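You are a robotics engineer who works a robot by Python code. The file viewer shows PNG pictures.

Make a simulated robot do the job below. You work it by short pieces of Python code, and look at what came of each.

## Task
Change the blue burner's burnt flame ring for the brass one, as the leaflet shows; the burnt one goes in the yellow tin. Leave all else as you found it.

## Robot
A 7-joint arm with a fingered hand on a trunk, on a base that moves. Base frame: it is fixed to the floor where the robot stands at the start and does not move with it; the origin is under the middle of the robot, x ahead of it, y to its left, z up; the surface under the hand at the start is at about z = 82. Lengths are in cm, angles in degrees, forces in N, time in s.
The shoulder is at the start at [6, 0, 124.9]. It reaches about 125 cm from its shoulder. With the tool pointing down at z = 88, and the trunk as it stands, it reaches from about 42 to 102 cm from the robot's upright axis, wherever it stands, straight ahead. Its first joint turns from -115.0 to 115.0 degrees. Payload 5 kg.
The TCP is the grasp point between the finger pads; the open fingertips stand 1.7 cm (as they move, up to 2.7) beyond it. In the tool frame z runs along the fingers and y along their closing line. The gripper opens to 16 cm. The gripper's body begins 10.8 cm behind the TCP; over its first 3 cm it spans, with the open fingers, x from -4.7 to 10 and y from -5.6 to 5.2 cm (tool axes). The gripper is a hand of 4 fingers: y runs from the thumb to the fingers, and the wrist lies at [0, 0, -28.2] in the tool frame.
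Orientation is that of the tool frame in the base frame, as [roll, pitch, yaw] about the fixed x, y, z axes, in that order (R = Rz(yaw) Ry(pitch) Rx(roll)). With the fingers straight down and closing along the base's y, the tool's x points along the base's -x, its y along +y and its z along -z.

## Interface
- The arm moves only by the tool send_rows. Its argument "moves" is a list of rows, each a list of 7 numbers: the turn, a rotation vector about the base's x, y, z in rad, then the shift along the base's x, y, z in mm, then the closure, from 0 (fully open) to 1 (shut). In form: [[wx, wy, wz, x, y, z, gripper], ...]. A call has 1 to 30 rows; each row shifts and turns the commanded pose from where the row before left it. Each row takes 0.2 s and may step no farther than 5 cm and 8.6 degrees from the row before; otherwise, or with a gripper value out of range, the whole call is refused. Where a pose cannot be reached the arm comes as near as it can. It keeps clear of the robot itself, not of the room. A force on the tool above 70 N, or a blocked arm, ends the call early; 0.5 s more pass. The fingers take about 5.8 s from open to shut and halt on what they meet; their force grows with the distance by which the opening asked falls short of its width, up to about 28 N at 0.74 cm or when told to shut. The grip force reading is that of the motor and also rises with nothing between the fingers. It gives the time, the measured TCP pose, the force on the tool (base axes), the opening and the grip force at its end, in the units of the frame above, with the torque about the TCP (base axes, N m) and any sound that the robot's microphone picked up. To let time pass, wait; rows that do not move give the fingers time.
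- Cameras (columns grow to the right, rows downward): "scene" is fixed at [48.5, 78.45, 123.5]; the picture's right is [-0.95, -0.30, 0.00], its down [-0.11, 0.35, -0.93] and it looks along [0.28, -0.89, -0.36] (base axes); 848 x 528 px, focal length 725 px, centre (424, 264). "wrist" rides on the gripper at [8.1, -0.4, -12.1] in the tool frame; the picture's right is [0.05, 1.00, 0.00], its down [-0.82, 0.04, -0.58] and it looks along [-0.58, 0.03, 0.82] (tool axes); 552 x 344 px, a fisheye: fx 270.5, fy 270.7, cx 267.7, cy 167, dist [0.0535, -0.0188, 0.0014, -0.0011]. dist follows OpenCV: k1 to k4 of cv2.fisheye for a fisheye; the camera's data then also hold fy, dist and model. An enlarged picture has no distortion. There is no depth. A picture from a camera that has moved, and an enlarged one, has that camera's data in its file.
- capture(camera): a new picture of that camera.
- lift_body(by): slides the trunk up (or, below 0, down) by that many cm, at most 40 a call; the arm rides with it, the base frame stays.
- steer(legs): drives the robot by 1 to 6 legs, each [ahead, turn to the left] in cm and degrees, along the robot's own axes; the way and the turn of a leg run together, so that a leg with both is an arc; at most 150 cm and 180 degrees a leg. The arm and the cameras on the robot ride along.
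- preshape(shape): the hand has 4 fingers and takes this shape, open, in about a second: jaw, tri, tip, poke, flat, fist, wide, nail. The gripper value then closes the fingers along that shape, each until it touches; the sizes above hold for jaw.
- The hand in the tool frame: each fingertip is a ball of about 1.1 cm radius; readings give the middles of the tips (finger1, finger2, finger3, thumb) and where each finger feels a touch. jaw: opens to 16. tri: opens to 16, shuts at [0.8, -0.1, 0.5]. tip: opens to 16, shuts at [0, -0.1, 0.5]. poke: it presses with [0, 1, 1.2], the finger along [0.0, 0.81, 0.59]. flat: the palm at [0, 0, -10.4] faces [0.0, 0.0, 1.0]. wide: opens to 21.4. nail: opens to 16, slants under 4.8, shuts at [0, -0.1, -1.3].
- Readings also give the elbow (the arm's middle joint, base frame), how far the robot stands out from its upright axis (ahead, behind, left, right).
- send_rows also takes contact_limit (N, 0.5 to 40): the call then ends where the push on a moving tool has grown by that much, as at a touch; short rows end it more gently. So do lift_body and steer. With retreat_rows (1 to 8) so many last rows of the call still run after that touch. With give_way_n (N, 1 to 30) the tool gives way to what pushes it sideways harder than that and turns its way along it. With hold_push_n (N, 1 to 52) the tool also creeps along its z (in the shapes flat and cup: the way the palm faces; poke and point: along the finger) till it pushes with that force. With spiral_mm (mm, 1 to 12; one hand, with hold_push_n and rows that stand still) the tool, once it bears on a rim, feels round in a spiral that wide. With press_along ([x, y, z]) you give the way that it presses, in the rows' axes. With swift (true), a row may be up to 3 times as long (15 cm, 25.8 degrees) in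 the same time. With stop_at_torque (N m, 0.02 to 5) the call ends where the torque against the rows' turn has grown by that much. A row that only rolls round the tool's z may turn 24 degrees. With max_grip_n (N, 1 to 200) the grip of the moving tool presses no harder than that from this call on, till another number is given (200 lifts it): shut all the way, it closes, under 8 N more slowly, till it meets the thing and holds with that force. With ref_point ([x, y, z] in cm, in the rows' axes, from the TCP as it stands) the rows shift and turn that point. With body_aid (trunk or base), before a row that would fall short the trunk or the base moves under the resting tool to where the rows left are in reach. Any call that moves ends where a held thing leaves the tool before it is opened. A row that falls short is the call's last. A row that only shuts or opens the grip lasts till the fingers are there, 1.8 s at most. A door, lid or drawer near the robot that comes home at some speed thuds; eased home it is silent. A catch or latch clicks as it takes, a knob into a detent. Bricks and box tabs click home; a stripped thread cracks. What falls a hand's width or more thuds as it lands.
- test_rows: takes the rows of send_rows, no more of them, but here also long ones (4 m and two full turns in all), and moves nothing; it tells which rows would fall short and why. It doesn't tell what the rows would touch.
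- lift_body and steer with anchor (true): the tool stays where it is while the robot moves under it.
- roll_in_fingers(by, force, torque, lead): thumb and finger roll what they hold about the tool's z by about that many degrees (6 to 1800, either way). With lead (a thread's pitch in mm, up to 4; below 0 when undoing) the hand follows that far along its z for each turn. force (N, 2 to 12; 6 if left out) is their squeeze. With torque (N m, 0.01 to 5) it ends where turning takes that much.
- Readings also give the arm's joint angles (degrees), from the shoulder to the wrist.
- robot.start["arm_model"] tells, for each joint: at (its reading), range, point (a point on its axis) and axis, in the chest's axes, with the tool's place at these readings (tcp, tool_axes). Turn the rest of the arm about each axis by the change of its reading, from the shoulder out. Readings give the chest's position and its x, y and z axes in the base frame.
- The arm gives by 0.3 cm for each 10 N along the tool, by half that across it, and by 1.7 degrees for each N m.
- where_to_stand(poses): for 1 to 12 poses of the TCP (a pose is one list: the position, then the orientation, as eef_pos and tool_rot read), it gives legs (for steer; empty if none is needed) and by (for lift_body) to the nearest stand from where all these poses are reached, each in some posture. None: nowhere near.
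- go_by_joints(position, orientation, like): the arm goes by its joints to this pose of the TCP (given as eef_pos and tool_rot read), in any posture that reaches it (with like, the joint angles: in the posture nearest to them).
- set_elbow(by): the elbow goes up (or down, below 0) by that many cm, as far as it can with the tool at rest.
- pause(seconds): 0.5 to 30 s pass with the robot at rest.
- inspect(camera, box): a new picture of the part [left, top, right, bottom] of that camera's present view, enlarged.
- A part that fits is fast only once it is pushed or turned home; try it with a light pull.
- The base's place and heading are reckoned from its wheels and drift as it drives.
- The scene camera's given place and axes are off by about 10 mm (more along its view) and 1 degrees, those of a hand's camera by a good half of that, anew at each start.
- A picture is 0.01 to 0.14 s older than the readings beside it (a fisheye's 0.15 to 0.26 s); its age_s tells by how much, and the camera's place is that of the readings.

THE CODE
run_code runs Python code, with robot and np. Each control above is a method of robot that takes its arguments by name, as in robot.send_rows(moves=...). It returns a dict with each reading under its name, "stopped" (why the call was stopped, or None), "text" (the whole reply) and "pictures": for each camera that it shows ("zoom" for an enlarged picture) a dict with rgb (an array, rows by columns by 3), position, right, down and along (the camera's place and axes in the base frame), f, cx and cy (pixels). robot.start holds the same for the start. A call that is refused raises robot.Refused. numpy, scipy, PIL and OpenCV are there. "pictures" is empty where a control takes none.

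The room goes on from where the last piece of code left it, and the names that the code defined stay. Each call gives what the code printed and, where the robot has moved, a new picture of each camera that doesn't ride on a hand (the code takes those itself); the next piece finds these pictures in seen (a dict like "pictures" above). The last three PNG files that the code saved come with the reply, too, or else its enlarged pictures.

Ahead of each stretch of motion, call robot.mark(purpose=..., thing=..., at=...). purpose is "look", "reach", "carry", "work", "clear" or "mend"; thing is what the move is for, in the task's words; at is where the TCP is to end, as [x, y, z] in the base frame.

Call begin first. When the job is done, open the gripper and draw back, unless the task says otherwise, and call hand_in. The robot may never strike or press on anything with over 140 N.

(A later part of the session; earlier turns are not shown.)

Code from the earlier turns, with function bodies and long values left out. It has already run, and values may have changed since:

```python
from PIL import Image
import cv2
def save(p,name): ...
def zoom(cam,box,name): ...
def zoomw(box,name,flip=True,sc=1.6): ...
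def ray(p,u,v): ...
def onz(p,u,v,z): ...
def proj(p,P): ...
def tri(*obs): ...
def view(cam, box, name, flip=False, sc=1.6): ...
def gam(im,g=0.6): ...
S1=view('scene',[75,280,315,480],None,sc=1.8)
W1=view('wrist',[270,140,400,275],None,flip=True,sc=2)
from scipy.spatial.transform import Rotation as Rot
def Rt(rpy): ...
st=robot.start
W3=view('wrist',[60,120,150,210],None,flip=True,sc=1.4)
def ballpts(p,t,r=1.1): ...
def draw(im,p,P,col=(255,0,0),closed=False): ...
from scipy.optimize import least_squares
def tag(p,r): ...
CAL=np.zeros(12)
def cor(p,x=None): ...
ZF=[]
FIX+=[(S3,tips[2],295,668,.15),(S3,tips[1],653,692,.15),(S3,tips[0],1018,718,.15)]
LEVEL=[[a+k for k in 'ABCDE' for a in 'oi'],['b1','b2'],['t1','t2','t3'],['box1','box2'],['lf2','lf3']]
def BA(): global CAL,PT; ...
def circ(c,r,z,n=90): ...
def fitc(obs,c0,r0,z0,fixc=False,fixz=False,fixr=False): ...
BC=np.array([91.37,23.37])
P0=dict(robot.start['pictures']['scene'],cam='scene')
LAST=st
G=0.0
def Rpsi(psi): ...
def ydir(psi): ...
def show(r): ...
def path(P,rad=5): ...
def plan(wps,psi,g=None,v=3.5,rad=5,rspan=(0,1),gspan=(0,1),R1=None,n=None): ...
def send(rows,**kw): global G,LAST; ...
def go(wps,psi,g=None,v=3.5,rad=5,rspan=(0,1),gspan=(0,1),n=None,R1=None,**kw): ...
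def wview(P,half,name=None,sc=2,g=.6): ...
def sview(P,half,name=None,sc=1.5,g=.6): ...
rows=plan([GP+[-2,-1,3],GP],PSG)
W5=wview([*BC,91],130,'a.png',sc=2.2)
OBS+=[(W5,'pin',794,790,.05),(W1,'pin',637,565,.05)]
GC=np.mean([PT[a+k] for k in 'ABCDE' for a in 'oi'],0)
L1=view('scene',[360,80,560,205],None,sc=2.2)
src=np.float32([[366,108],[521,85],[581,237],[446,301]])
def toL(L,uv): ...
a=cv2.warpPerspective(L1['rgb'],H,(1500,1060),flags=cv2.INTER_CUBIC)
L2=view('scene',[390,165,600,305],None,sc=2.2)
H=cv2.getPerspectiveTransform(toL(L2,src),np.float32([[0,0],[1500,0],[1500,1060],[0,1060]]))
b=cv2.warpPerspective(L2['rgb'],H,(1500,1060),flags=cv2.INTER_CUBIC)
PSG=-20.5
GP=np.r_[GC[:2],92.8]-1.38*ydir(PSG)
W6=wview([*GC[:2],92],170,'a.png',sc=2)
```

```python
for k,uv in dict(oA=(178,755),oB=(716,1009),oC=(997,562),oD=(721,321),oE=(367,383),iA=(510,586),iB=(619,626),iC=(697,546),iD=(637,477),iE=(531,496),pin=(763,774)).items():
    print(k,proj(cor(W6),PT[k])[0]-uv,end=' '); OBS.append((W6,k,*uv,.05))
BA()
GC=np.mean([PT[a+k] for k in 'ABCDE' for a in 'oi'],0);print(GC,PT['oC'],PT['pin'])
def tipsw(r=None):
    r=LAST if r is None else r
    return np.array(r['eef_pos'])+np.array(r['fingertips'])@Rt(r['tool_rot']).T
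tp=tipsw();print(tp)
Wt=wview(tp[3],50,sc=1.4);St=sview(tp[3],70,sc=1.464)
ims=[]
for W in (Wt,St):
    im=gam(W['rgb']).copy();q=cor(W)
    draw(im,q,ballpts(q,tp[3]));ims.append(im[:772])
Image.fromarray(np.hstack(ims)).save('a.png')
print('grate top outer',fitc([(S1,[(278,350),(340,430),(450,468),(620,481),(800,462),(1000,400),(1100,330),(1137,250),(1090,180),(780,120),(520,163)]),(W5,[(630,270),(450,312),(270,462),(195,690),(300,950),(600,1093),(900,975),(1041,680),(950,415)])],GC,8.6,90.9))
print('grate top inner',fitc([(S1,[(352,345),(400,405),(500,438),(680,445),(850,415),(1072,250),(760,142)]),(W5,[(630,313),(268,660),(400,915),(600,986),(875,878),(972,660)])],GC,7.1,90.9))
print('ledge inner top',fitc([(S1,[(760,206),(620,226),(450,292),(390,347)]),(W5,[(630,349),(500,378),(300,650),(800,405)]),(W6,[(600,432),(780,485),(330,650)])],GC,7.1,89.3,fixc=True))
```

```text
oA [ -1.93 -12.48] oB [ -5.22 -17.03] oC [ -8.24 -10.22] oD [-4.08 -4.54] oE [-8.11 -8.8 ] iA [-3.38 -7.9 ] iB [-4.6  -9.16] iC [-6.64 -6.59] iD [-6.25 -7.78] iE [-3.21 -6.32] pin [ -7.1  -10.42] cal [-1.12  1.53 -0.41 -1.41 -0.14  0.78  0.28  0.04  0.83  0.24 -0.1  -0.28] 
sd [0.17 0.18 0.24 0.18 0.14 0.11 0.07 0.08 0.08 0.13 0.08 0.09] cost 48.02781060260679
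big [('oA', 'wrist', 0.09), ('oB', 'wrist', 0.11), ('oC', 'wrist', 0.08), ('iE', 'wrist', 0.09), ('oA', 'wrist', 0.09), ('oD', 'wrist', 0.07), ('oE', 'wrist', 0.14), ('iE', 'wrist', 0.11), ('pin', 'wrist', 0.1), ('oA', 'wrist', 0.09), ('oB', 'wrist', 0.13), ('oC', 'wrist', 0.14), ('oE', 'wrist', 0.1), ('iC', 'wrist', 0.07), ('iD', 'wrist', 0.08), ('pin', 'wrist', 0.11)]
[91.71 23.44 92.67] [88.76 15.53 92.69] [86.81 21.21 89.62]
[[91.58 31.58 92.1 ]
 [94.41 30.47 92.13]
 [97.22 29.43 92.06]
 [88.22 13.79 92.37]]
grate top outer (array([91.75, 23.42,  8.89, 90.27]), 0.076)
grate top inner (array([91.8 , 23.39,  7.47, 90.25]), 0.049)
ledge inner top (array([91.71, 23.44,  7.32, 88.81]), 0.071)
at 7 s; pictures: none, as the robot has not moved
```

View /workdir/runs/start0/a.png

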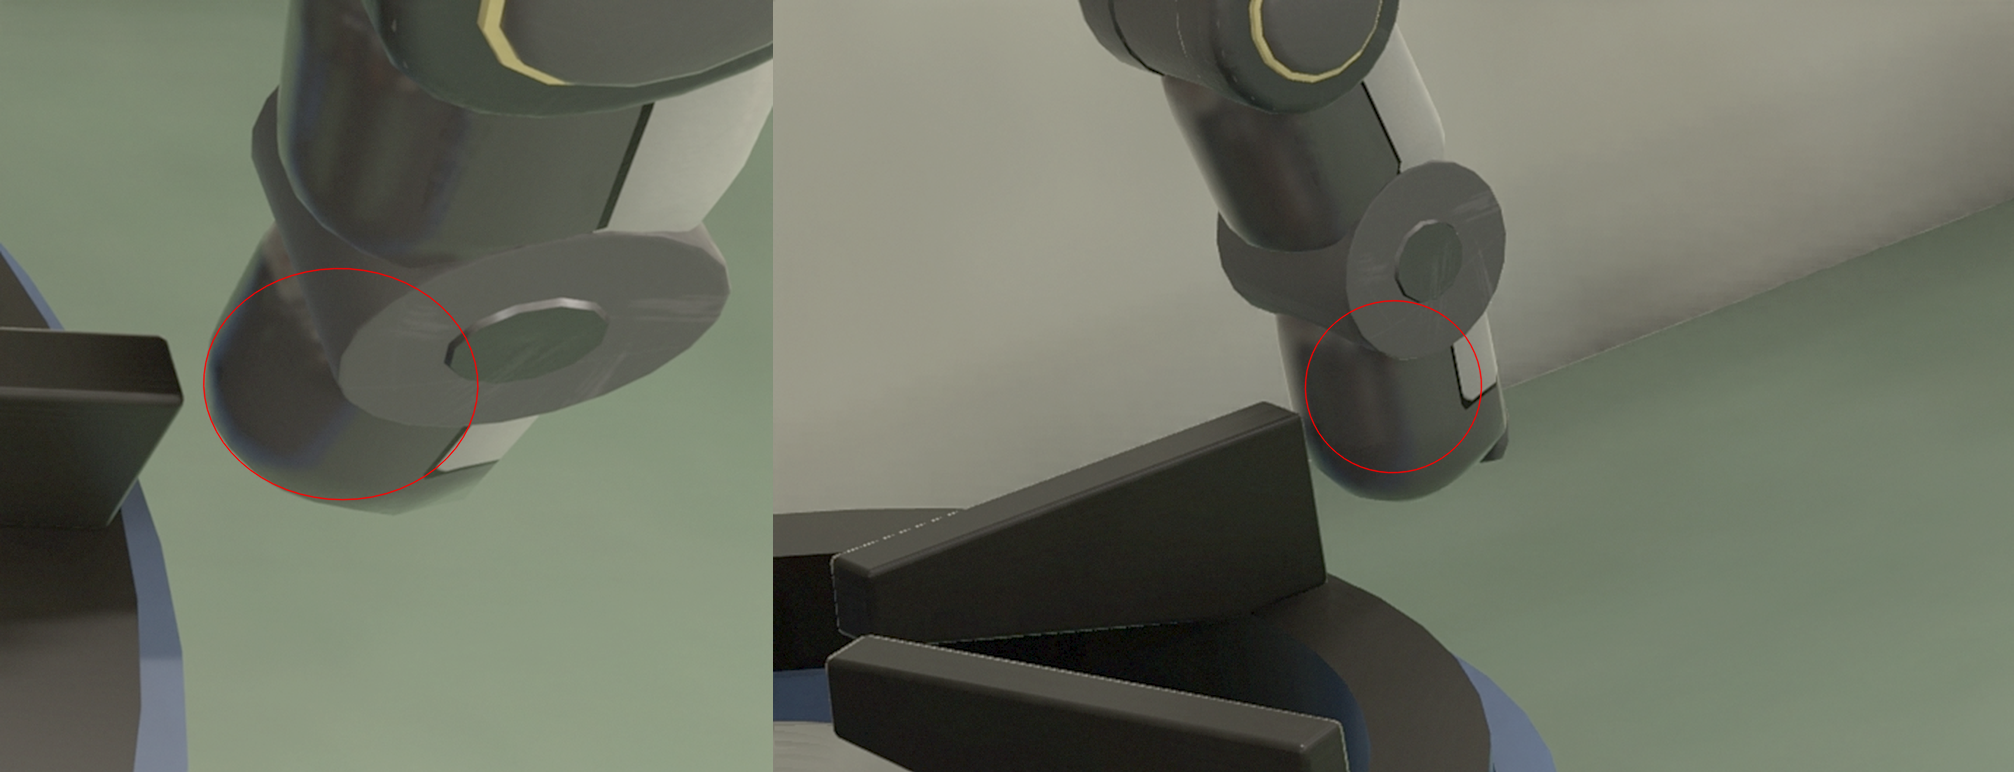

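```python
FIX=[f for f in FIX if f[0] is not W3]
FIX+=[(Wt,tp[3],372,380,.12),(St,tp[3],627,398,.12)]
PN={}
def pkey(p): return tuple(p['tp']) if p['cam']=='wrist' else None
def cor(p,x=None,pn=None):
    x=CAL if x is None else x; pn=PN if pn is None else pn
    q=dict(p)
    if p['cam']=='scene': dp=x[0:3]; dR=Rot.from_rotvec(np.radians(x[3:6])).as_matrix()
    else:
        e=pn.get(pkey(p),np.zeros(6))
        dp=p['tR']@x[6:9]+e[:3]; dR=Rot.from_rotvec(p['tR']@np.radians(x[9:12])+np.radians(e[3:])).as_matrix()
    q['position']=p['position']+dp
    for k in ('right','down','along'): q[k]=dR@p[k]
    return q
def BA():
    global CAL,PT,PN
    names=sorted({o[1] for o in OBS}); ix={n:i for i,n in enumerate(names)}
    keys=sorted({pkey(o[0]) for o in OBS if o[0]['cam']=='wrist'});m=12+6*len(keys)
    X0=np.array([tri(*[(cor(o[0]),o[2],o[3]) for o in OBS if o[1]==n])[0] for n in names])
    def res(x):
        X=x[m:].reshape(-1,3);out=[x[0:3]/.8,x[3:6]/.7,x[6:9]/.45,x[9:12]/.4,x[12:m]/.07];C={};pn=dict(zip(keys,x[12:m].reshape(-1,6)))
        for p,n,u,v,s in OBS+FIX:
            kk=(id(p),isinstance(n,str))
            if kk not in C: C[kk]=cor(p,x,pn if kk[1] else {})
            o,d=ray(C[kk],u,v);P=X[ix[n]] if isinstance(n,str) else n
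            e=P-o;out.append((e-d*(d@e))/s)
        for L in LEVEL:
            z=np.array([X[ix[n],2] for n in L]);out.append((z-z.mean())/.04)
        for n,z,s in ZF: out.append([(X[ix[n],2]-z)/s])
        return np.concatenate(out)
    s=least_squares(res,np.r_[CAL,np.zeros(m-12),X0.ravel()],loss='soft_l1',f_scale=2,max_nfev=15)
    CAL=s.x[:12];PT={n:s.x[m:].reshape(-1,3)[ix[n]] for n in names};PN=dict(zip(keys,s.x[12:m].reshape(-1,6)))
    sd=np.sqrt(np.diag(np.linalg.inv(s.jac.T@s.jac)))
    print('cal',CAL,'\nsd',sd[:12],'cost',s.cost);print(s.x[12:m].reshape(-1,6))
    rr=s.fun[m:m+3*len(OBS+FIX)].reshape(-1,3)
    print('big',[(o[1] if isinstance(o[1],str) else 'fix',o[0]['cam'],round(float(np.linalg.norm(r)*o[4]),2)) for o,r in zip(OBS+FIX,rr) if np.linalg.norm(r)>1.3])
BA()
GC=np.mean([PT[a+k] for k in 'ABCDE' for a in 'oi'],0);print(GC,PT['oC'],PT['pin'],PT['b2'],PT['t2'])
GP=np.r_[GC[:2],92.42]-1.45*ydir(PSG);print(GP)
robot.mark(purpose='reach',thing='pan support of the blue burner',at=GP.tolist())
go([GP],PSG,g=0.07,n=2,contact_limit=6)
send([[0,0,0,0,0,0,0.15],[0,0,0,0,0,0,0.22],[0,0,0,0,0,0,0.22]],max_grip_n=20)
W7=wview([*GC[:2],92],170,'a.png',sc=1.6)
S6=sview([*GC[:2],93],150,'b.png')
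```

```text
cal [-0.92  1.23 -0.23 -1.16 -0.21  0.7   0.28  0.06  0.98 -0.14 -0.16 -0.24] 
sd [0.22 0.25 0.24 0.18 0.15 0.18 0.08 0.09 0.08 0.19 0.17 0.17] cost 20.739620667649447
[[ 0.02  0.    0.02  0.02 -0.02 -0.03]
 [-0.09 -0.04 -0.03 -0.02  0.04 -0.  ]
 [ 0.07  0.02  0.05  0.01 -0.03  0.02]]
big [('oE', 'wrist', 0.1)]
[91.6  23.55 92.84] [88.67 15.75 92.84] [86.8  21.37 89.75] [82.32 19.36 82.75] [54.78 -6.18 82.66]
[91.09 22.2  92.42]
stopped : None | clock : 7.6 | eef_pos : [91.04, 22.13, 92.4] | tool_rot : [179.9, -0.1, 159.8] | ft_force : [-2.1, -2.5, 3.7] | torque : [-0.03, 0.03, 0.25] | width : 14.92 | grasp_force : 9.5 | shape : jaw | fingertips : [[3.05, 8.06, 0.81], [0.01, 7.68, 1.05], [-3.08, 8.35, 0.83], [-0.02, -7.82, 0.79]] | touch : [[3.24, 8.42, 1.21], None, [-3.66, 7.78, 0.03], [-0.01, -6.83, 0.74]] | joint angles : [-10.0, 65.1, 9.6, 58.5, -10.1, 57.2, -50.2] | joints allow a turn about the tool's z of : [250.0, -140.0] | robot x, y, heading : [0.16, 0.1, -0.0] | chest position : [0.02, -0.02, 124.85] | 
stopped : None | clock : 8.7 | eef_pos : [91.06, 22.1, 92.29] | tool_rot : [179.8, -0.3, 159.6] | ft_force : [-1.8, -3.1, 1.2] | mean force : [-2.23, -2.27, 2.63] | torque : [0.15, 0.09, 0.21] | width : 13.98 | grasp_force : 19.7 | shape : jaw | fingertips : [[2.97, 7.98, 0.73], [-0.03, 6.99, 1.05], [-2.99, 8.14, 0.73], [-0.04, -7.68, 0.58]] | touch : [[3.48, 8.13, 0.96], None, [-3.76, 7.61, 0.24], [0.03, -6.8, 0.59]] | joint angles : [-9.9, 65.2, 9.6, 58.5, -10.0, 57.2, -50.2] | joints allow a turn about the tool's z of : [250.0, -140.0] | robot x, y, heading : [0.16, 0.1, -0.0] | chest position : [0.02, -0.02, 124.84] |
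at 9 s; pictures: scene, a.png, b.png
```

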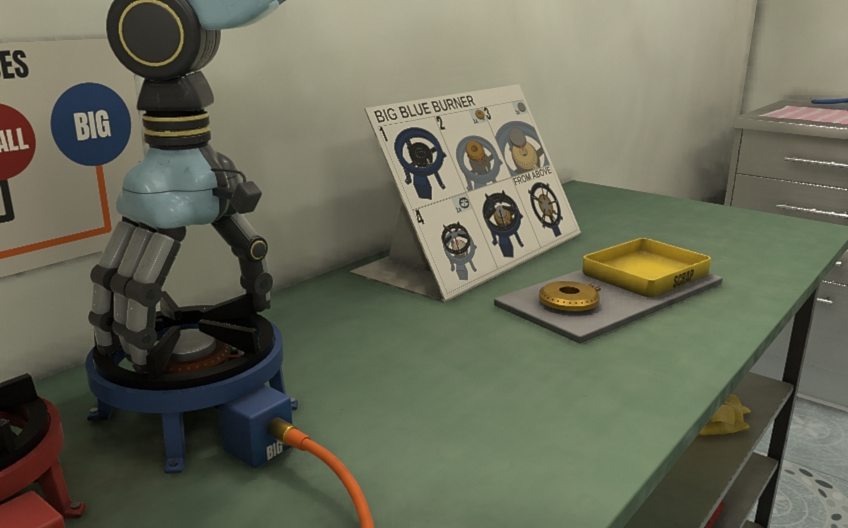

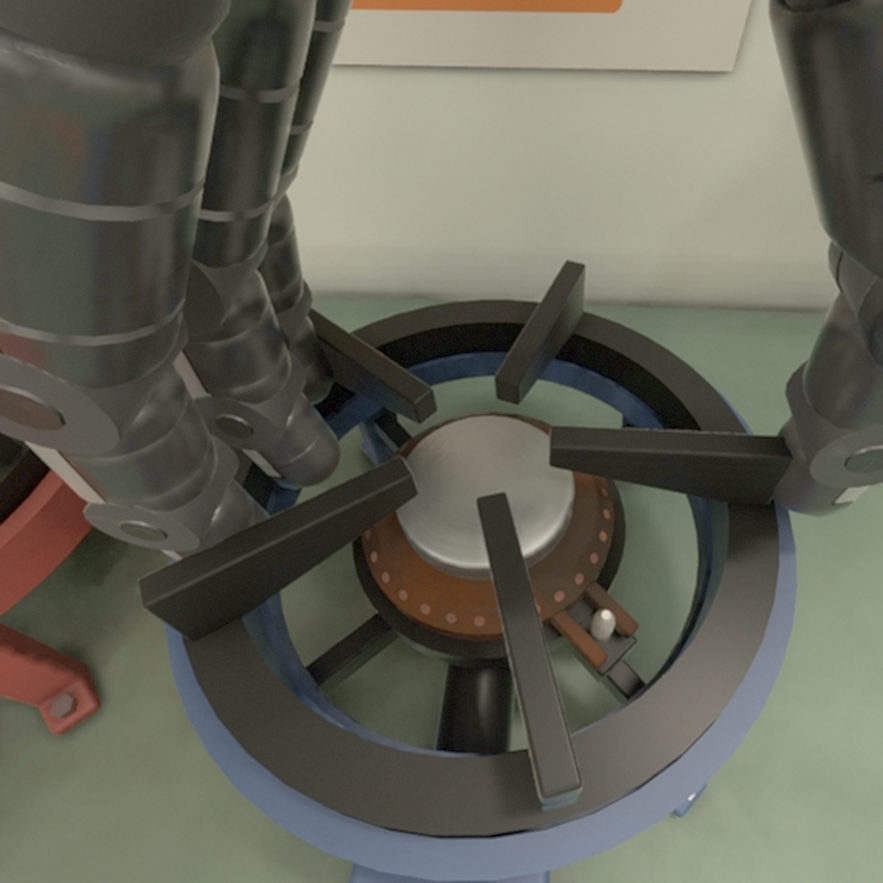

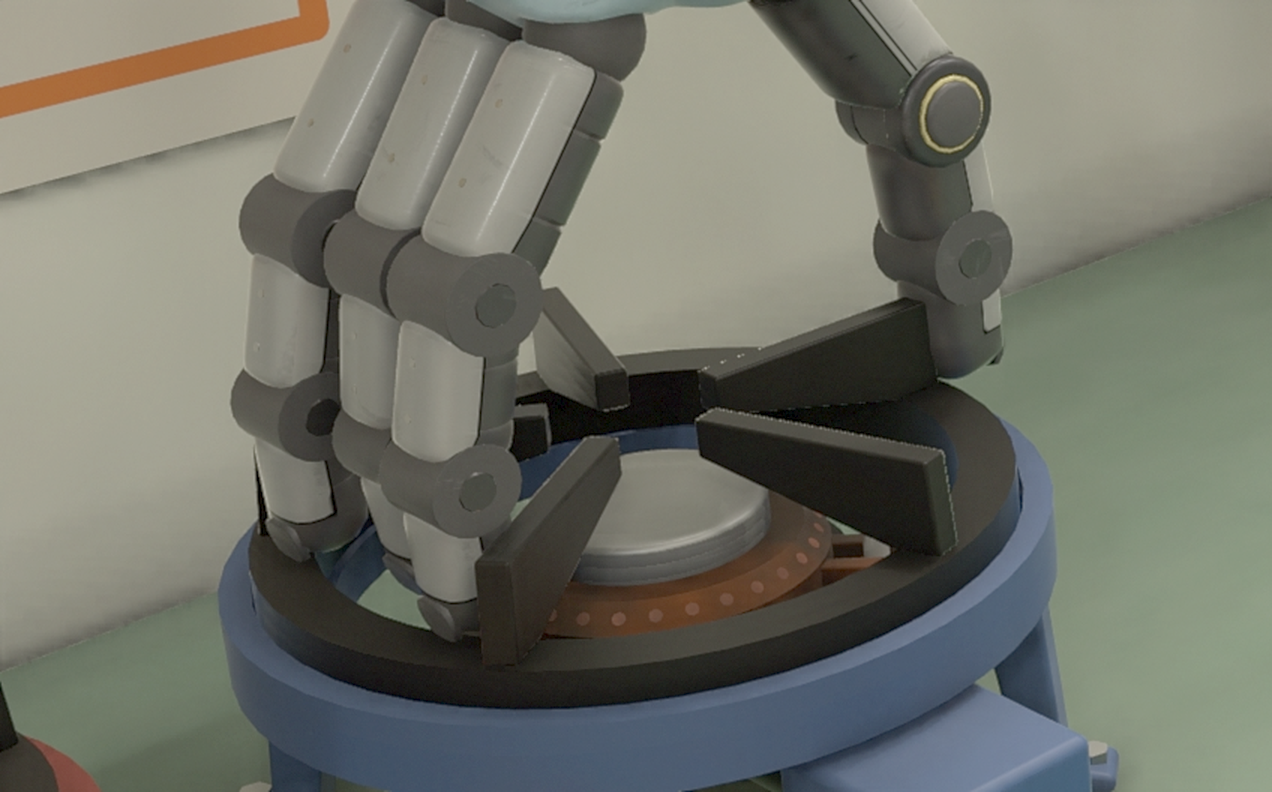

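```python
GRIP_G=dict(LAST)
PARKG=np.array([83.0,1.0])
robot.mark(purpose='carry',thing='pan support, to the free bench beside the burner',at=[83.0,0.0,85.3])
p=np.array(LAST['eef_pos'])
go([p+[0,0,5]],None,v=1.2)
S7=sview([*GC[:2],95],170,'b.png')
W8=wview([*GC[:2],96],170,'a.png',sc=1.6)
```

```text
stopped : stopped in row 7: the held thing left the tool; the commanded pose is now the measured one | clock : 10.2 | eef_pos : [91.2, 22.01, 96.59] | tool_rot : [179.7, 0.2, 159.3] | ft_force : [-0.3, 0.7, 0.7] | torque : [0.01, 0.01, 0.01] | width : 12.16 | grasp_force : 0.1 | shape : jaw | fingertips : [[3.01, 7.48, 0.75], [-0.03, 7.54, 0.69], [-2.95, 7.31, 0.51], [-0.05, -7.37, 0.52]] | joint angles : [-9.9, 62.0, 9.6, 59.2, -9.9, 59.2, -49.7] | joints allow a turn about the tool's z of : [250.0, -140.0] | robot x, y, heading : [0.16, 0.1, -0.0] | chest position : [0.02, -0.0, 124.85] | stopped in row 7 : the held thing left the tool; the commanded pose is now the measured one |
at 10 s; pictures: scene, b.png, a.png
```

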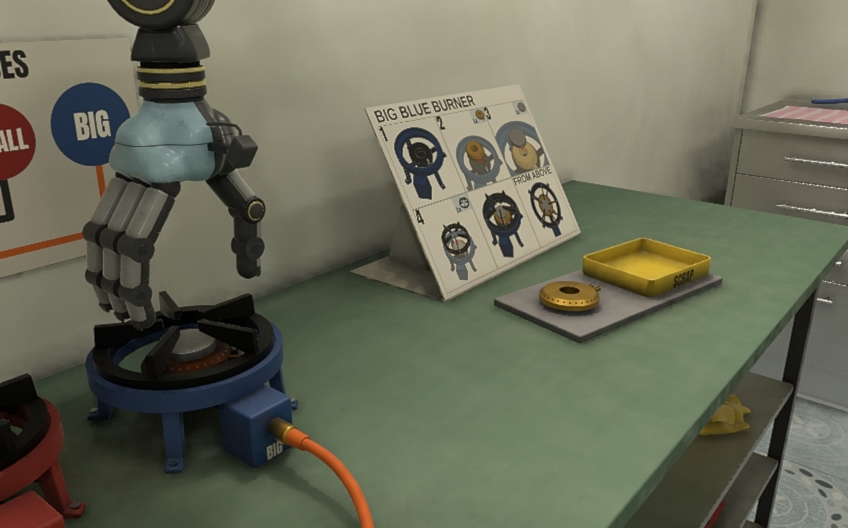

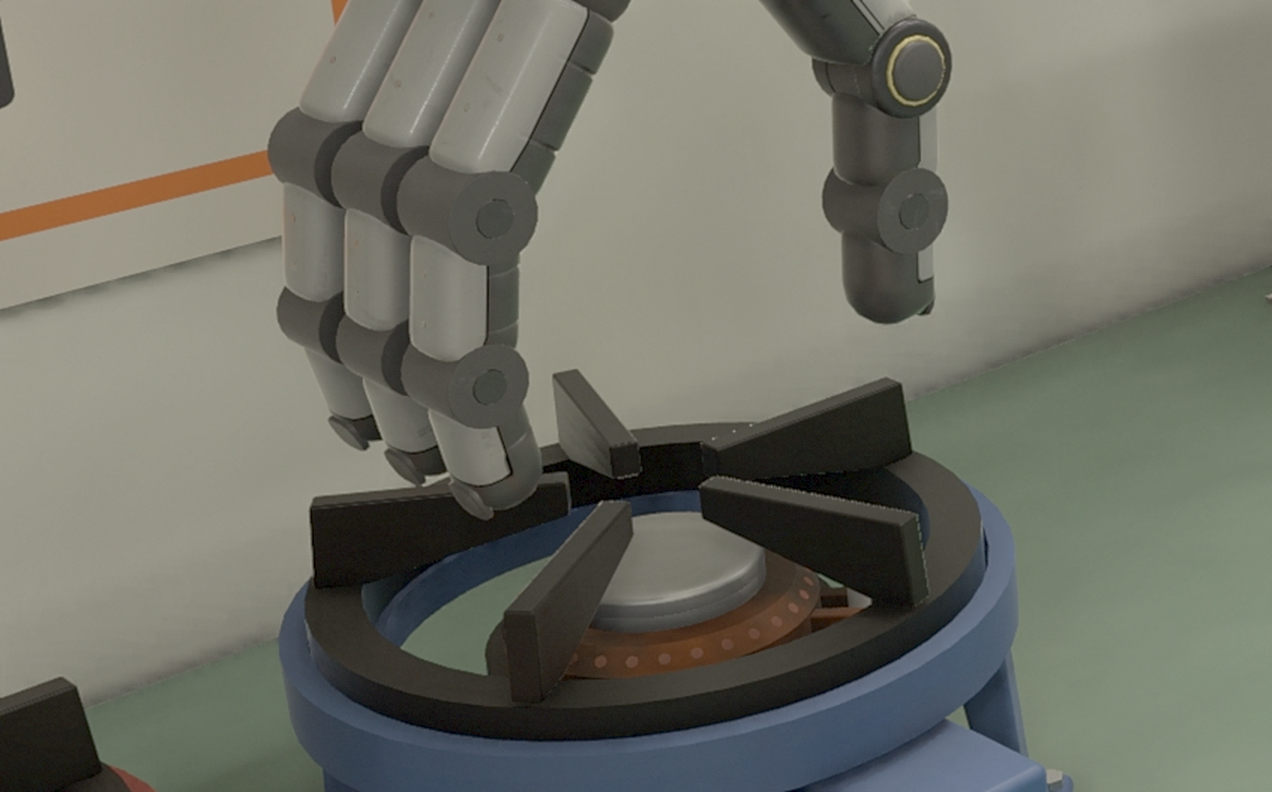

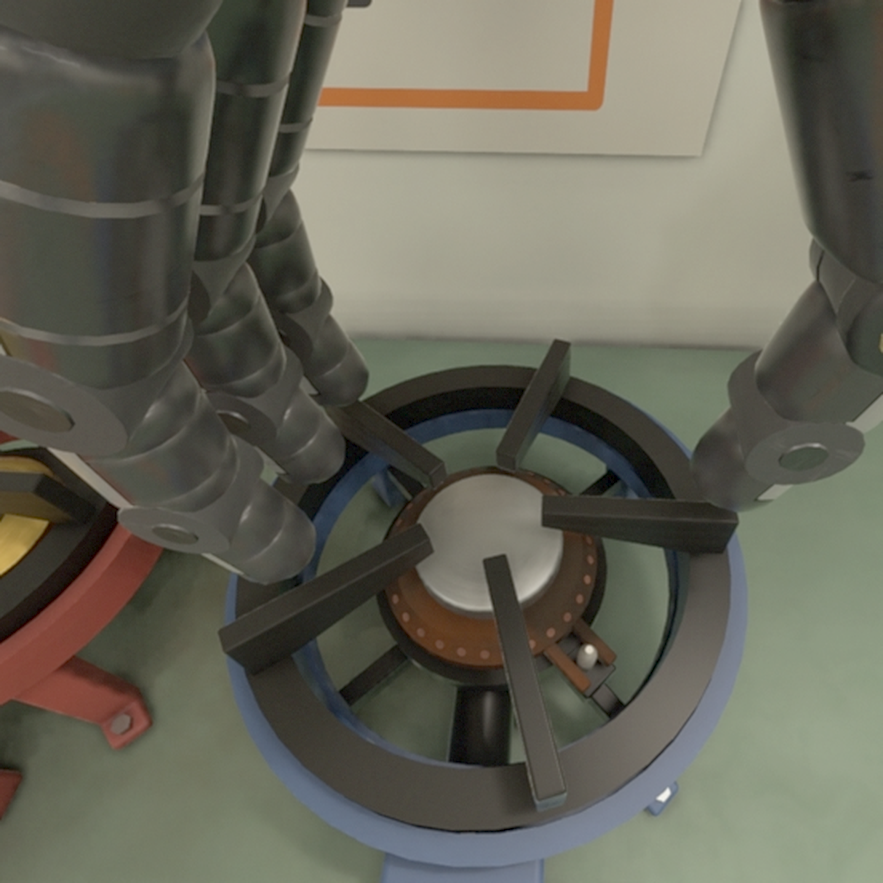

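```python
print(LAST['text']);print(GRIP_G['text'])
S8=view('scene',[75,280,315,480],None,sc=1.8)
a=gam(S1['rgb']).mean(2);b=gam(S8['rgb']).mean(2)
Image.fromarray(np.stack([a,b,b],2).astype(np.uint8)).save('a.png')
q=cor(W8)
for k,uv in dict(oA=(222,639),oB=(549,797),oC=(738,517),oD=(563,341),iA=(423,531),iB=(494,558),iC=(545,504),iD=(507,455),iE=(436,468)).items(): print(k,onz(q,*uv,92.84)-PT[k])
print(onz(q,589,649,89.75)-PT['pin'])
```

```text
clock: 10.2
eef_pos: [91.2, 22.01, 96.59]
tool_rot: [179.7, 0.2, 159.3]
ft_force: [-0.3, 0.7, 0.7]
torque: [0.01, 0.01, 0.01]
width: 12.16
grasp_force: 0.1
shape: jaw
fingertips: [[3.01, 7.48, 0.75], [-0.03, 7.54, 0.69], [-2.95, 7.31, 0.51], [-0.05, -7.37, 0.52]]
joint angles: [-9.9, 62.0, 9.6, 59.2, -9.9, 59.2, -49.7]
elbow: [51.29, 8.58, 144.6]
joints allow a turn about the tool's z of: [250.0, -140.0]
trunk travel left (down, up): [-60.4, 38.6]
robot x, y, heading: [0.16, 0.1, -0.0]
stands out: [98.4, 31.0, 35.0, 35.0]
chest position: [0.02, -0.0, 124.85]
chest axes: [[1.0, 0.0, 0.0001], [0.0, 1.0, -0.0002], [-0.0001, 0.0002, 1.0]]
stopped in row 7: the held thing left the tool; the commanded pose is now the measured one
clock: 8.7
eef_pos: [91.06, 22.1, 92.29]
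tool_rot: [179.8, -0.3, 159.6]
ft_force: [-1.8, -3.1, 1.2]
mean force: [-2.23, -2.27, 2.63]
torque: [0.15, 0.09, 0.21]
width: 13.98
grasp_force: 19.7
shape: jaw
fingertips: [[2.97, 7.98, 0.73], [-0.03, 6.99, 1.05], [-2.99, 8.14, 0.73], [-0.04, -7.68, 0.58]]
touch: [[3.48, 8.13, 0.96], -, [-3.76, 7.61, 0.24], [0.03, -6.8, 0.59]]
joint angles: [-9.9, 65.2, 9.6, 58.5, -10.0, 57.2, -50.2]
elbow: [52.27, 9.08, 142.07]
joints allow a turn about the tool's z of: [250.0, -140.0]
trunk travel left (down, up): [-60.4, 38.6]
robot x, y, heading: [0.16, 0.1, -0.0]
stands out: [98.4, 31.0, 35.0, 35.0]
chest position: [0.02, -0.02, 124.84]
chest axes: [[1.0, -0.0001, 0.0001], [0.0001, 1.0, 0.0], [-0.0001, 0.0, 1.0]]
oA [ 0.19  0.31 -0.  ]
oB [-0.03  0.25 -0.01]
oC [-0.09  0.    0.  ]
oD [0.25 0.02 0.  ]
iA [0.14 0.25 0.01]
iB [0.08 0.17 0.01]
iC [0.09 0.07 0.01]
iD [ 0.13  0.06 -0.  ]
iE [0.22 0.2  0.01]
[-0.    0.05  0.  ]
at 10 s; pictures: a.png
```

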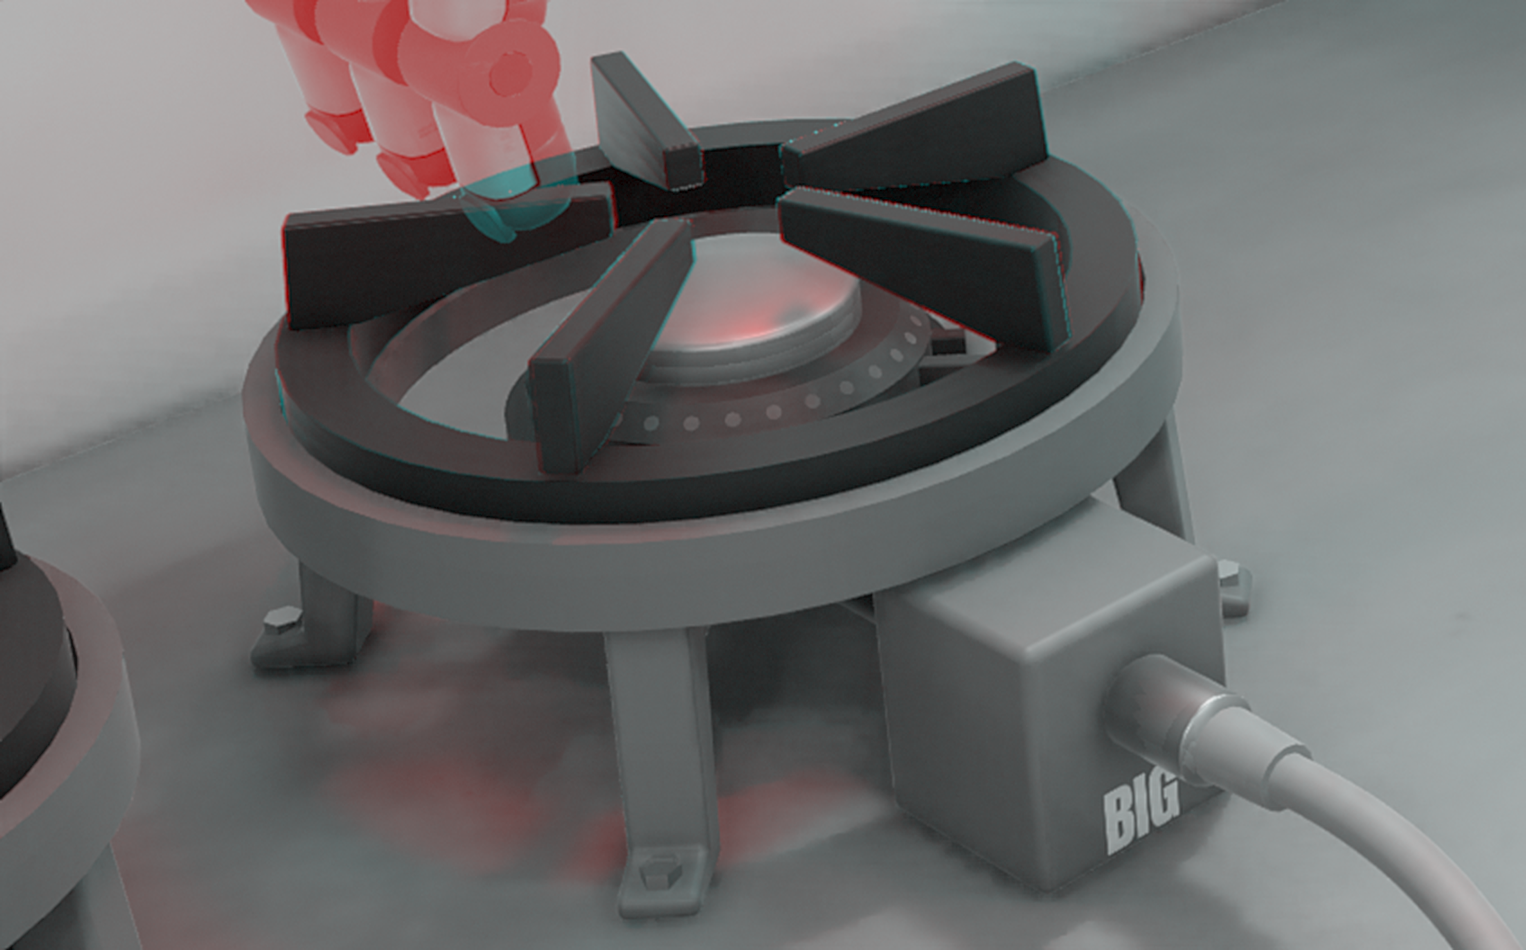

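```python
GP=np.array([91.0,22.05,92.6])
robot.mark(purpose='mend',thing='pan support, grip anew after the slip',at=GP.tolist())
p=np.array(LAST['eef_pos'])
rows=plan([GP],PSG,g=0.03,n=14,gspan=(0,0.25))
send(rows,contact_limit=6)
if LAST['stopped'] is None:
    send([[0,0,0,0,0,0,0.3],[0,0,0,0,0,0,0.3],[0,0,0,0,0,0,0.3]],max_grip_n=200)
    GRIP_G=dict(LAST)
    Sa=view('scene',[75,280,315,480],None,sc=1.6)
    robot.mark(purpose='carry',thing='pan support, to the free bench beside the burner',at=[83.0,0.0,85.5])
    send([[0,0,0,0,0,1.5,G]]*4+[[0,0,0,0,0,0,G]]*3)
    Sb=view('scene',[75,280,315,480],None,sc=1.6)
    def over(A,B,name):
        a=gam(A['rgb']).mean(2);b=gam(B['rgb']).mean(2)
        Image.fromarray(np.stack([a,b,b],2).astype(np.uint8)).save(name)
    over(Sa,Sb,'a.png');Image.fromarray(gam(Sb['rgb'])).save('b.png')
```

```text
stopped : None | clock : 13.3 | eef_pos : [91.02, 21.86, 92.41] | tool_rot : [179.8, 0.1, 159.3] | ft_force : [0.2, -0.3, 0.5] | torque : [-0.02, 0.01, -0.02] | width : 15.43 | grasp_force : 0.1 | shape : jaw | fingertips : [[2.98, 8.88, 0.67], [0.0, 8.85, 0.63], [-3.05, 8.76, 0.58], [-0.03, -8.98, 0.41]] | joint angles : [-10.0, 64.6, 9.4, 59.4, -10.2, 56.5, -49.6] | joints allow a turn about the tool's z of : [250.0, -140.0] | robot x, y, heading : [0.16, 0.1, -0.0] | chest position : [0.06, -0.0, 124.85] | 
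stopped : None | clock : 15.0 | eef_pos : [90.86, 21.92, 92.67] | tool_rot : [-179.6, 0.1, 159.4] | ft_force : [0.2, 0.0, 0.2] | mean force : [0.24, 1.15, 0.2] | torque : [-0.23, 0.07, 0.06] | width : 12.61 | grasp_force : 28.1 | shape : jaw | fingertips : [[3.02, 8.01, 0.58], [0.0, 5.77, 0.87], [-2.98, 7.96, 0.57], [-0.08, -7.65, 0.59]] | touch : [[3.76, 7.56, 0.3], None, [-3.63, 7.46, 0.63], [-0.04, -6.65, 0.43]] | joint angles : [-10.3, 64.7, 9.2, 59.0, -10.4, 57.2, -49.5] | joints allow a turn about the tool's z of : [250.0, -140.0] | robot x, y, heading : [0.16, 0.1, -0.0] | chest position : [0.04, 0.01, 124.84] | 
stopped : None | clock : 16.5 | eef_pos : [90.82, 22.11, 92.8] | tool_rot : [-179.5, 0.0, 159.4] | ft_force : [0.0, 0.3, -11.5] | mean force : [-0.08, -0.19, -11.48] | torque : [-0.21, 0.03, -0.01] | width : 12.57 | grasp_force : 28.0 | shape : jaw | fingertips : [[3.02, 7.88, 0.65], [0.0, 5.77, 0.87], [-2.98, 7.96, 0.57], [-0.08, -7.65, 0.59]] | touch : [[3.62, 7.49, 0.36], None, [-3.58, 7.5, 0.58], [-0.04, -6.75, 0.41]] | joint angles : [-10.3, 64.6, 9.3, 58.9, -10.3, 57.5, -49.5] | joints allow a turn about the tool's z of : [250.0, -140.0] | robot x, y, heading : [0.16, 0.1, -0.0] | chest position : [0.05, -0.05, 124.88] |
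at 17 s; pictures: scene, a.png, b.png
```

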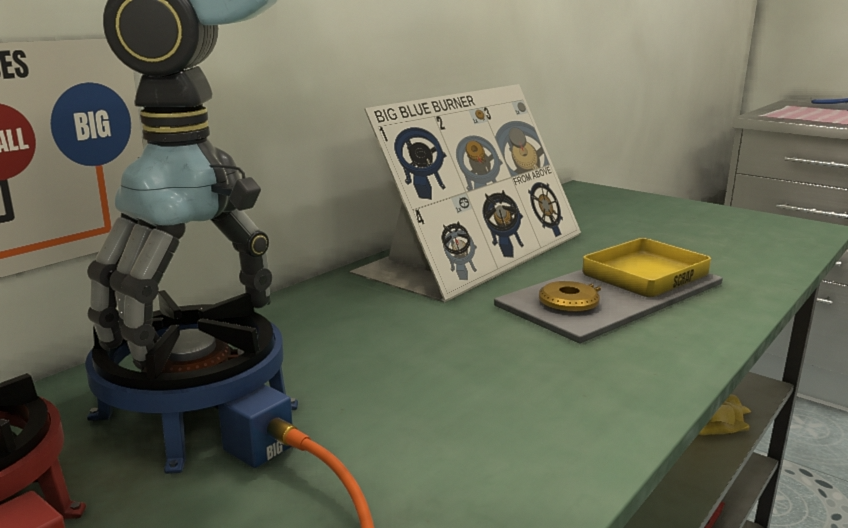

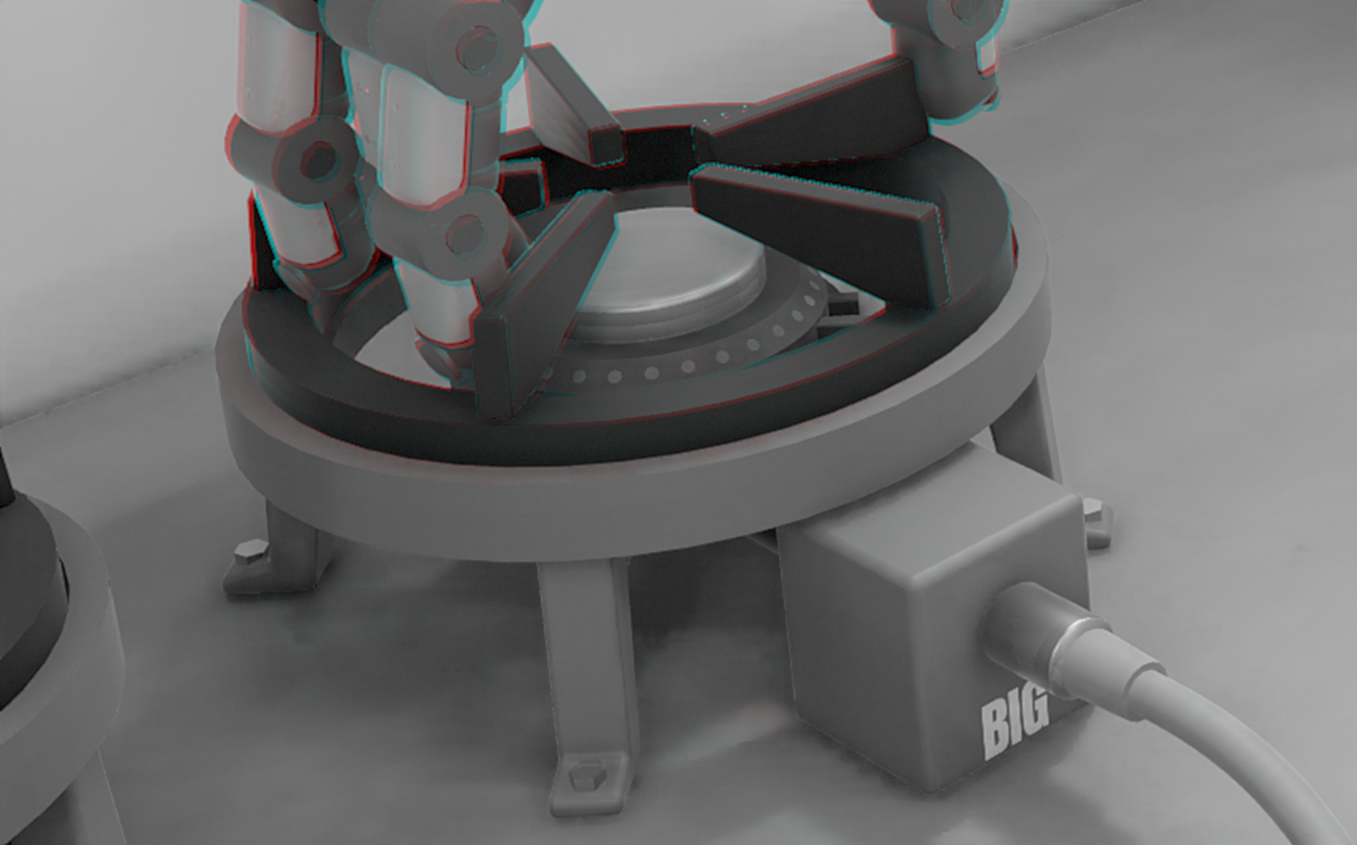

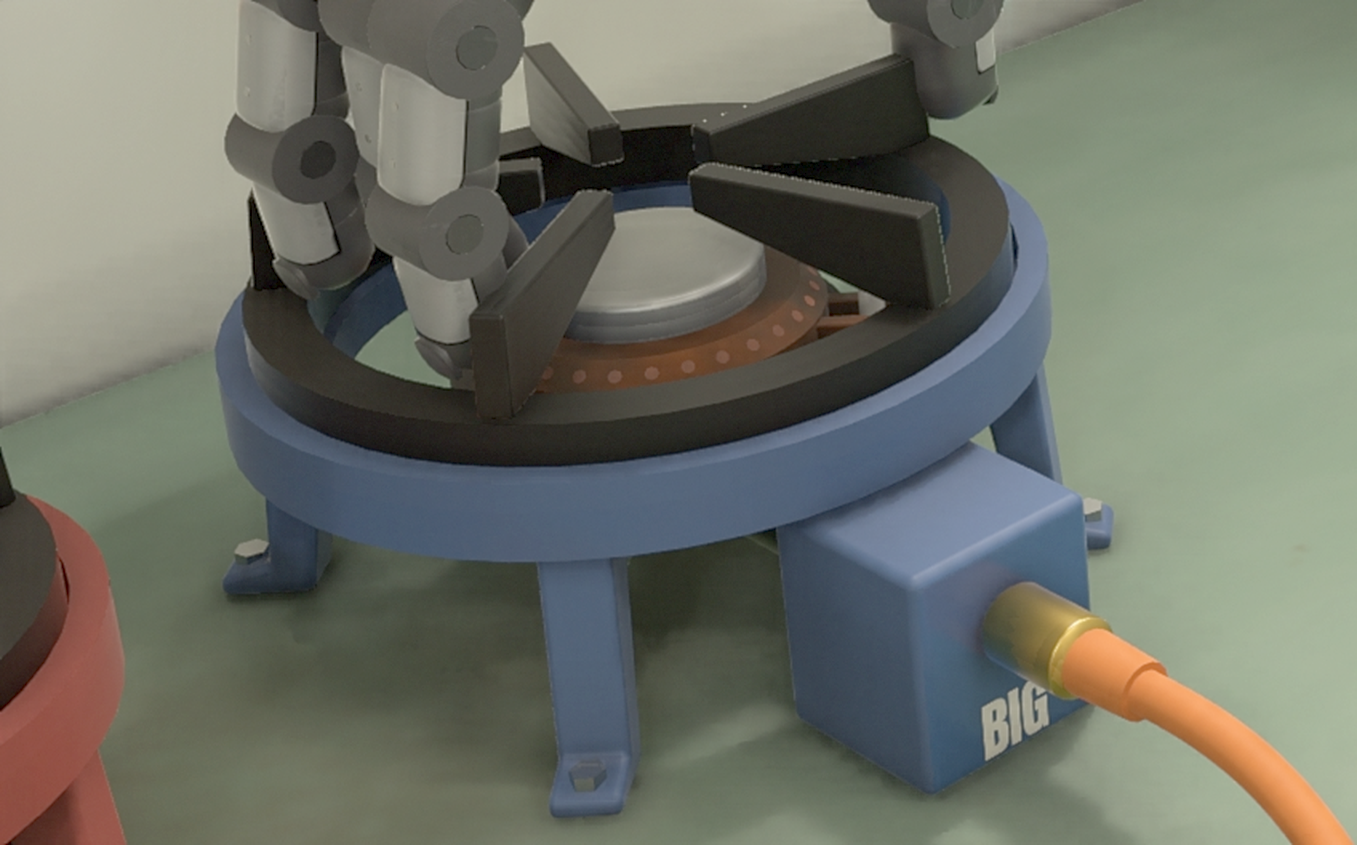

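```python
Wa=tag(view('wrist',[100,0,444,344],None,flip=True,sc=2),LAST)
send([[0,0,0,0,0,d,G] for d in (1,2,3,3,3,3,2,1)]+[[0,0,0,0,0,0,G]]*2)
Wb=tag(view('wrist',[100,0,444,344],None,flip=True,sc=2),LAST)
over(Wa,Wb,'a.png')
Sb=view('scene',[75,260,315,460],None,sc=1.6);Image.fromarray(gam(Sb['rgb'])).save('b.png')
```

```text
stopped : None | clock : 19.3 | eef_pos : [90.94, 22.05, 95.11] | tool_rot : [180.0, 0.0, 159.4] | ft_force : [-0.9, 0.2, -12.0] | mean force : [0.12, 0.2, -11.2] | torque : [-0.16, 0.07, 0.0] | width : 12.56 | grasp_force : 27.6 | shape : jaw | fingertips : [[3.02, 7.88, 0.65], [0.0, 5.77, 0.87], [-2.98, 7.96, 0.57], [-0.01, -7.66, 0.63]] | touch : [[3.66, 7.5, 0.59], None, [-3.57, 7.45, 0.57], [-0.01, -6.71, 0.46]] | joint angles : [-10.0, 62.8, 9.6, 59.5, -10.1, 58.4, -49.7] | joints allow a turn about the tool's z of : [250.0, -140.0] | robot x, y, heading : [0.16, 0.1, -0.0] | chest position : [0.04, -0.05, 124.88] |
at 19 s; pictures: scene, a.png, b.png
```

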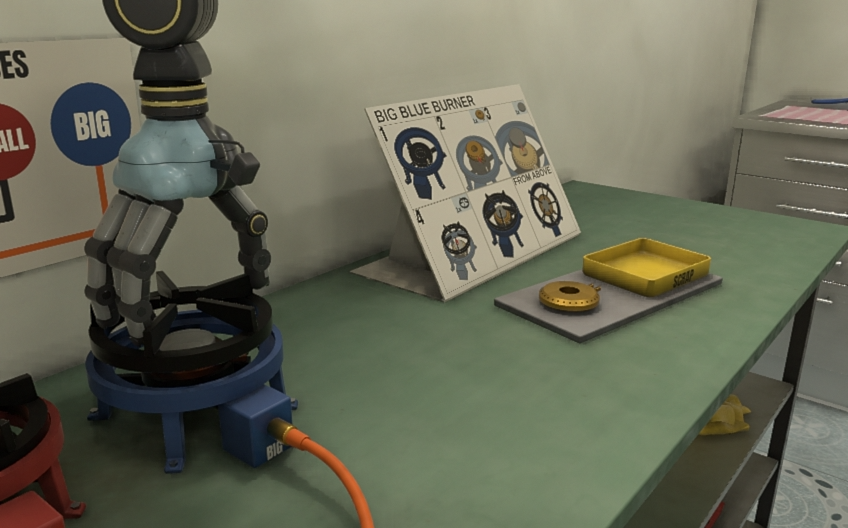

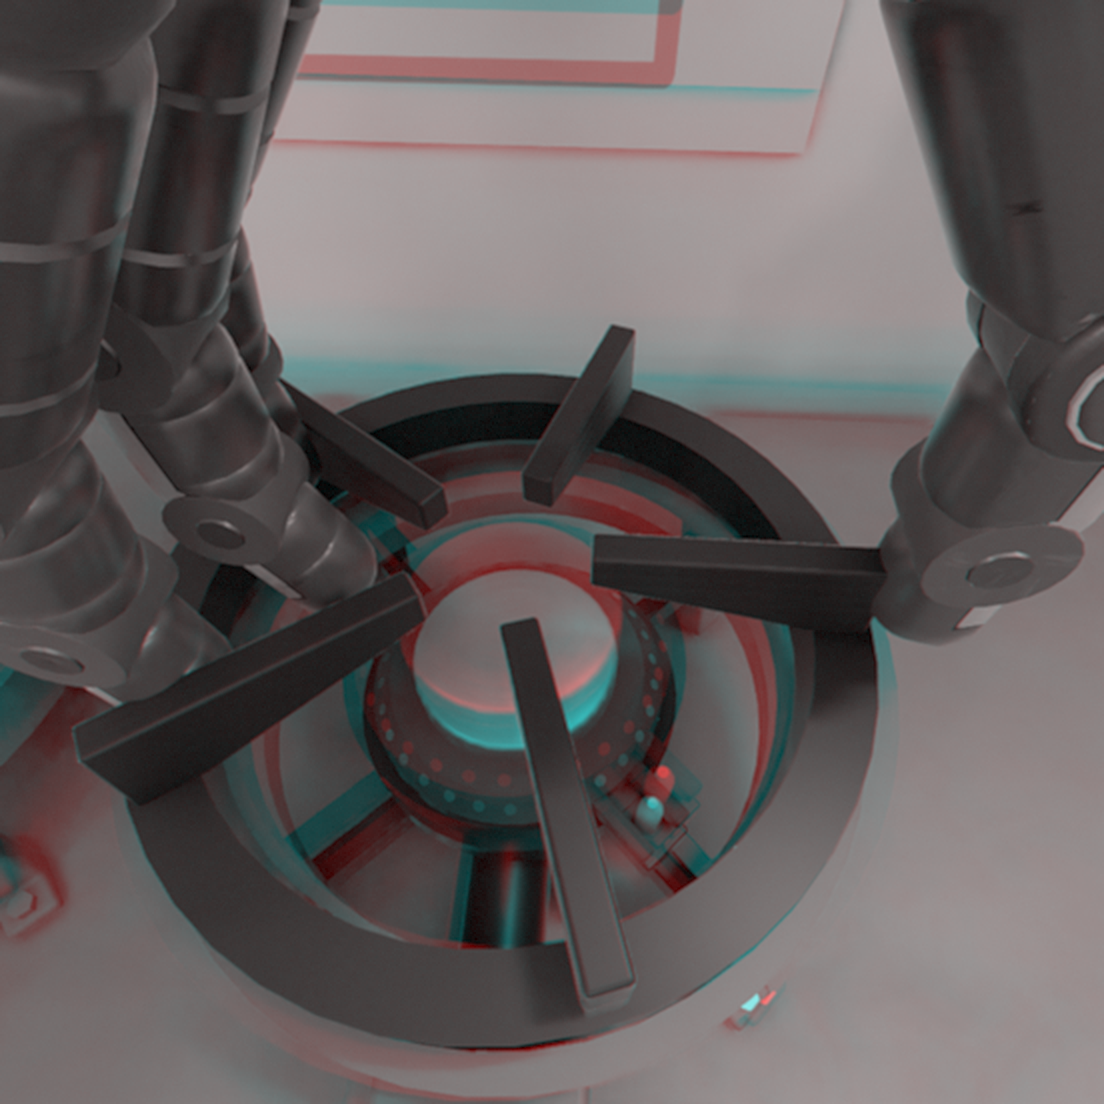

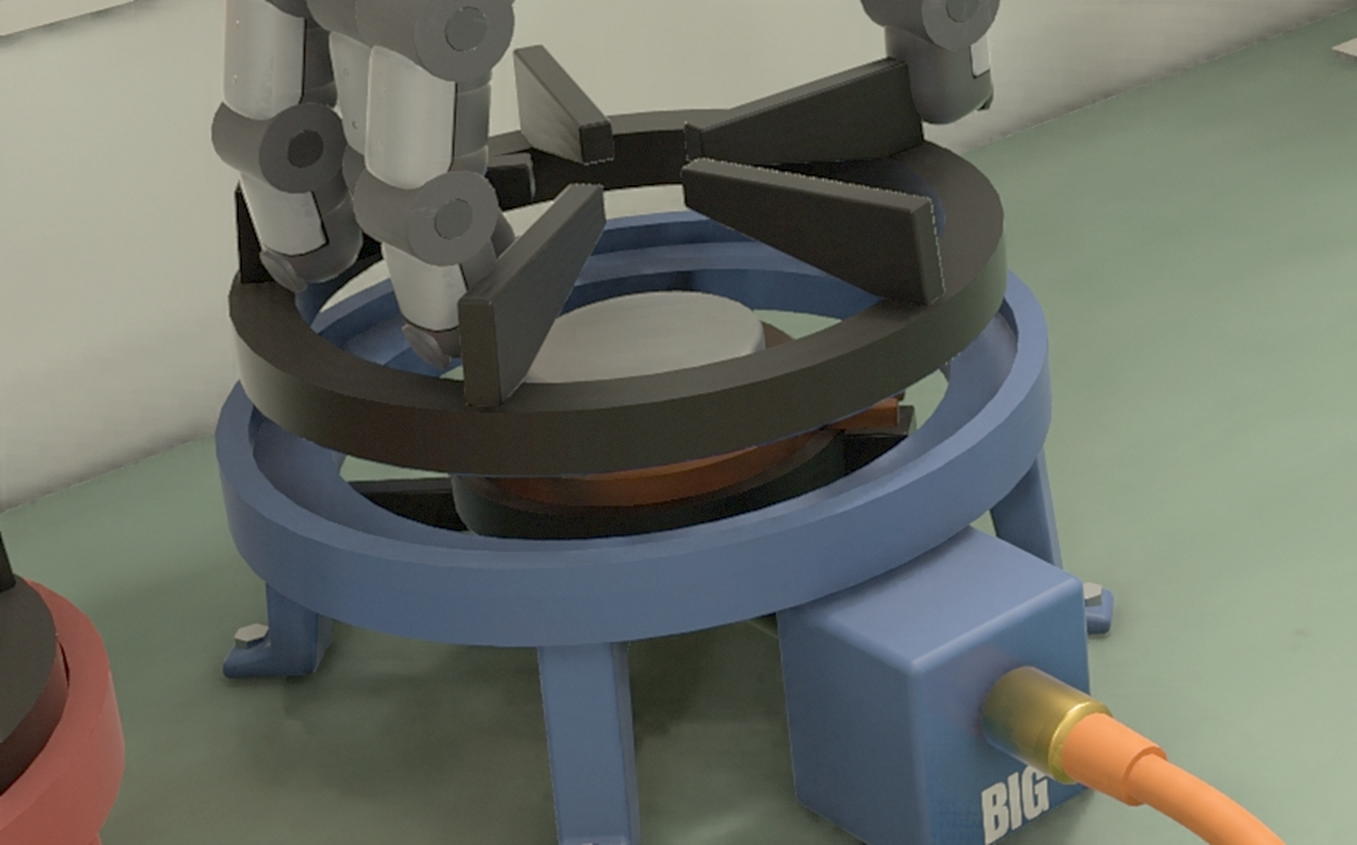

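```python
PG=np.array([82.85,0.5,85.6])
robot.mark(purpose='carry',thing='pan support, to the free bench beside the burner',at=PG.tolist())
p=np.array(LAST['eef_pos'])
go([p+[-.3,-.8,1.5],[*PG[:2],96.3],[*PG[:2],87.2]],PSG,rad=5,n=26)
if LAST['stopped'] is None:
    send([[0,0,0,0,0,-d,G] for d in (3,3,3,2,2,2,2,2,2,2,2)],contact_limit=8)
S9=sview([83,2,85],130,'b.png')
W9=wview([83.3,2,84],172,'a.png',sc=1.6)
```

```text
stopped : None | clock : 24.7 | eef_pos : [82.68, 0.49, 87.07] | tool_rot : [180.0, 0.0, 159.4] | ft_force : [0.7, 0.6, -12.1] | torque : [-0.12, 0.02, -0.01] | width : 12.54 | grasp_force : 27.7 | shape : jaw | fingertips : [[3.04, 7.87, 0.67], [0.0, 5.77, 0.87], [-2.97, 7.78, 0.57], [-0.01, -7.76, 0.51]] | touch : [[3.6, 7.4, 0.61], None, [-3.62, 7.3, 0.6], [-0.02, -6.9, 0.39]] | joint angles : [5.4, 57.5, 9.0, 83.7, -12.0, 39.7, -60.7] | joints allow a turn about the tool's z of : [280.0, -140.0] | robot x, y, heading : [0.16, 0.1, -0.0] | chest position : [0.05, -0.08, 124.88] | 
stopped : stopped in row 9: the force on the tool changed by as much as was asked; the commanded pose now lies on the row's line, as far along as the tool got | clock : 27.1 | eef_pos : [82.79, 0.34, 85.56] | tool_rot : [-179.8, 0.0, 159.5] | ft_force : [-0.8, -0.4, -9.3] | torque : [-0.25, 0.08, 0.01] | width : 12.5 | grasp_force : 28.0 | shape : jaw | fingertips : [[3.04, 7.87, 0.67], [0.0, 5.77, 0.87], [-2.97, 7.78, 0.57], [-0.01, -7.76, 0.51]] | touch : [[3.55, 7.43, 0.58], None, [-3.6, 7.33, 0.54], [-0.04, -6.79, 0.39]] | joint angles : [5.3, 58.7, 8.8, 83.4, -12.2, 38.9, -60.6] | joints allow a turn about the tool's z of : [280.0, -140.0] | robot x, y, heading : [0.16, 0.1, -0.0] | chest position : [0.03, -0.08, 124.88] | stopped in row 9 : the force on the tool changed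 by as much as was asked; the commanded pose now lies on the row's line, as far along as the tool got |
at 27 s; pictures: scene, b.png, a.png
```

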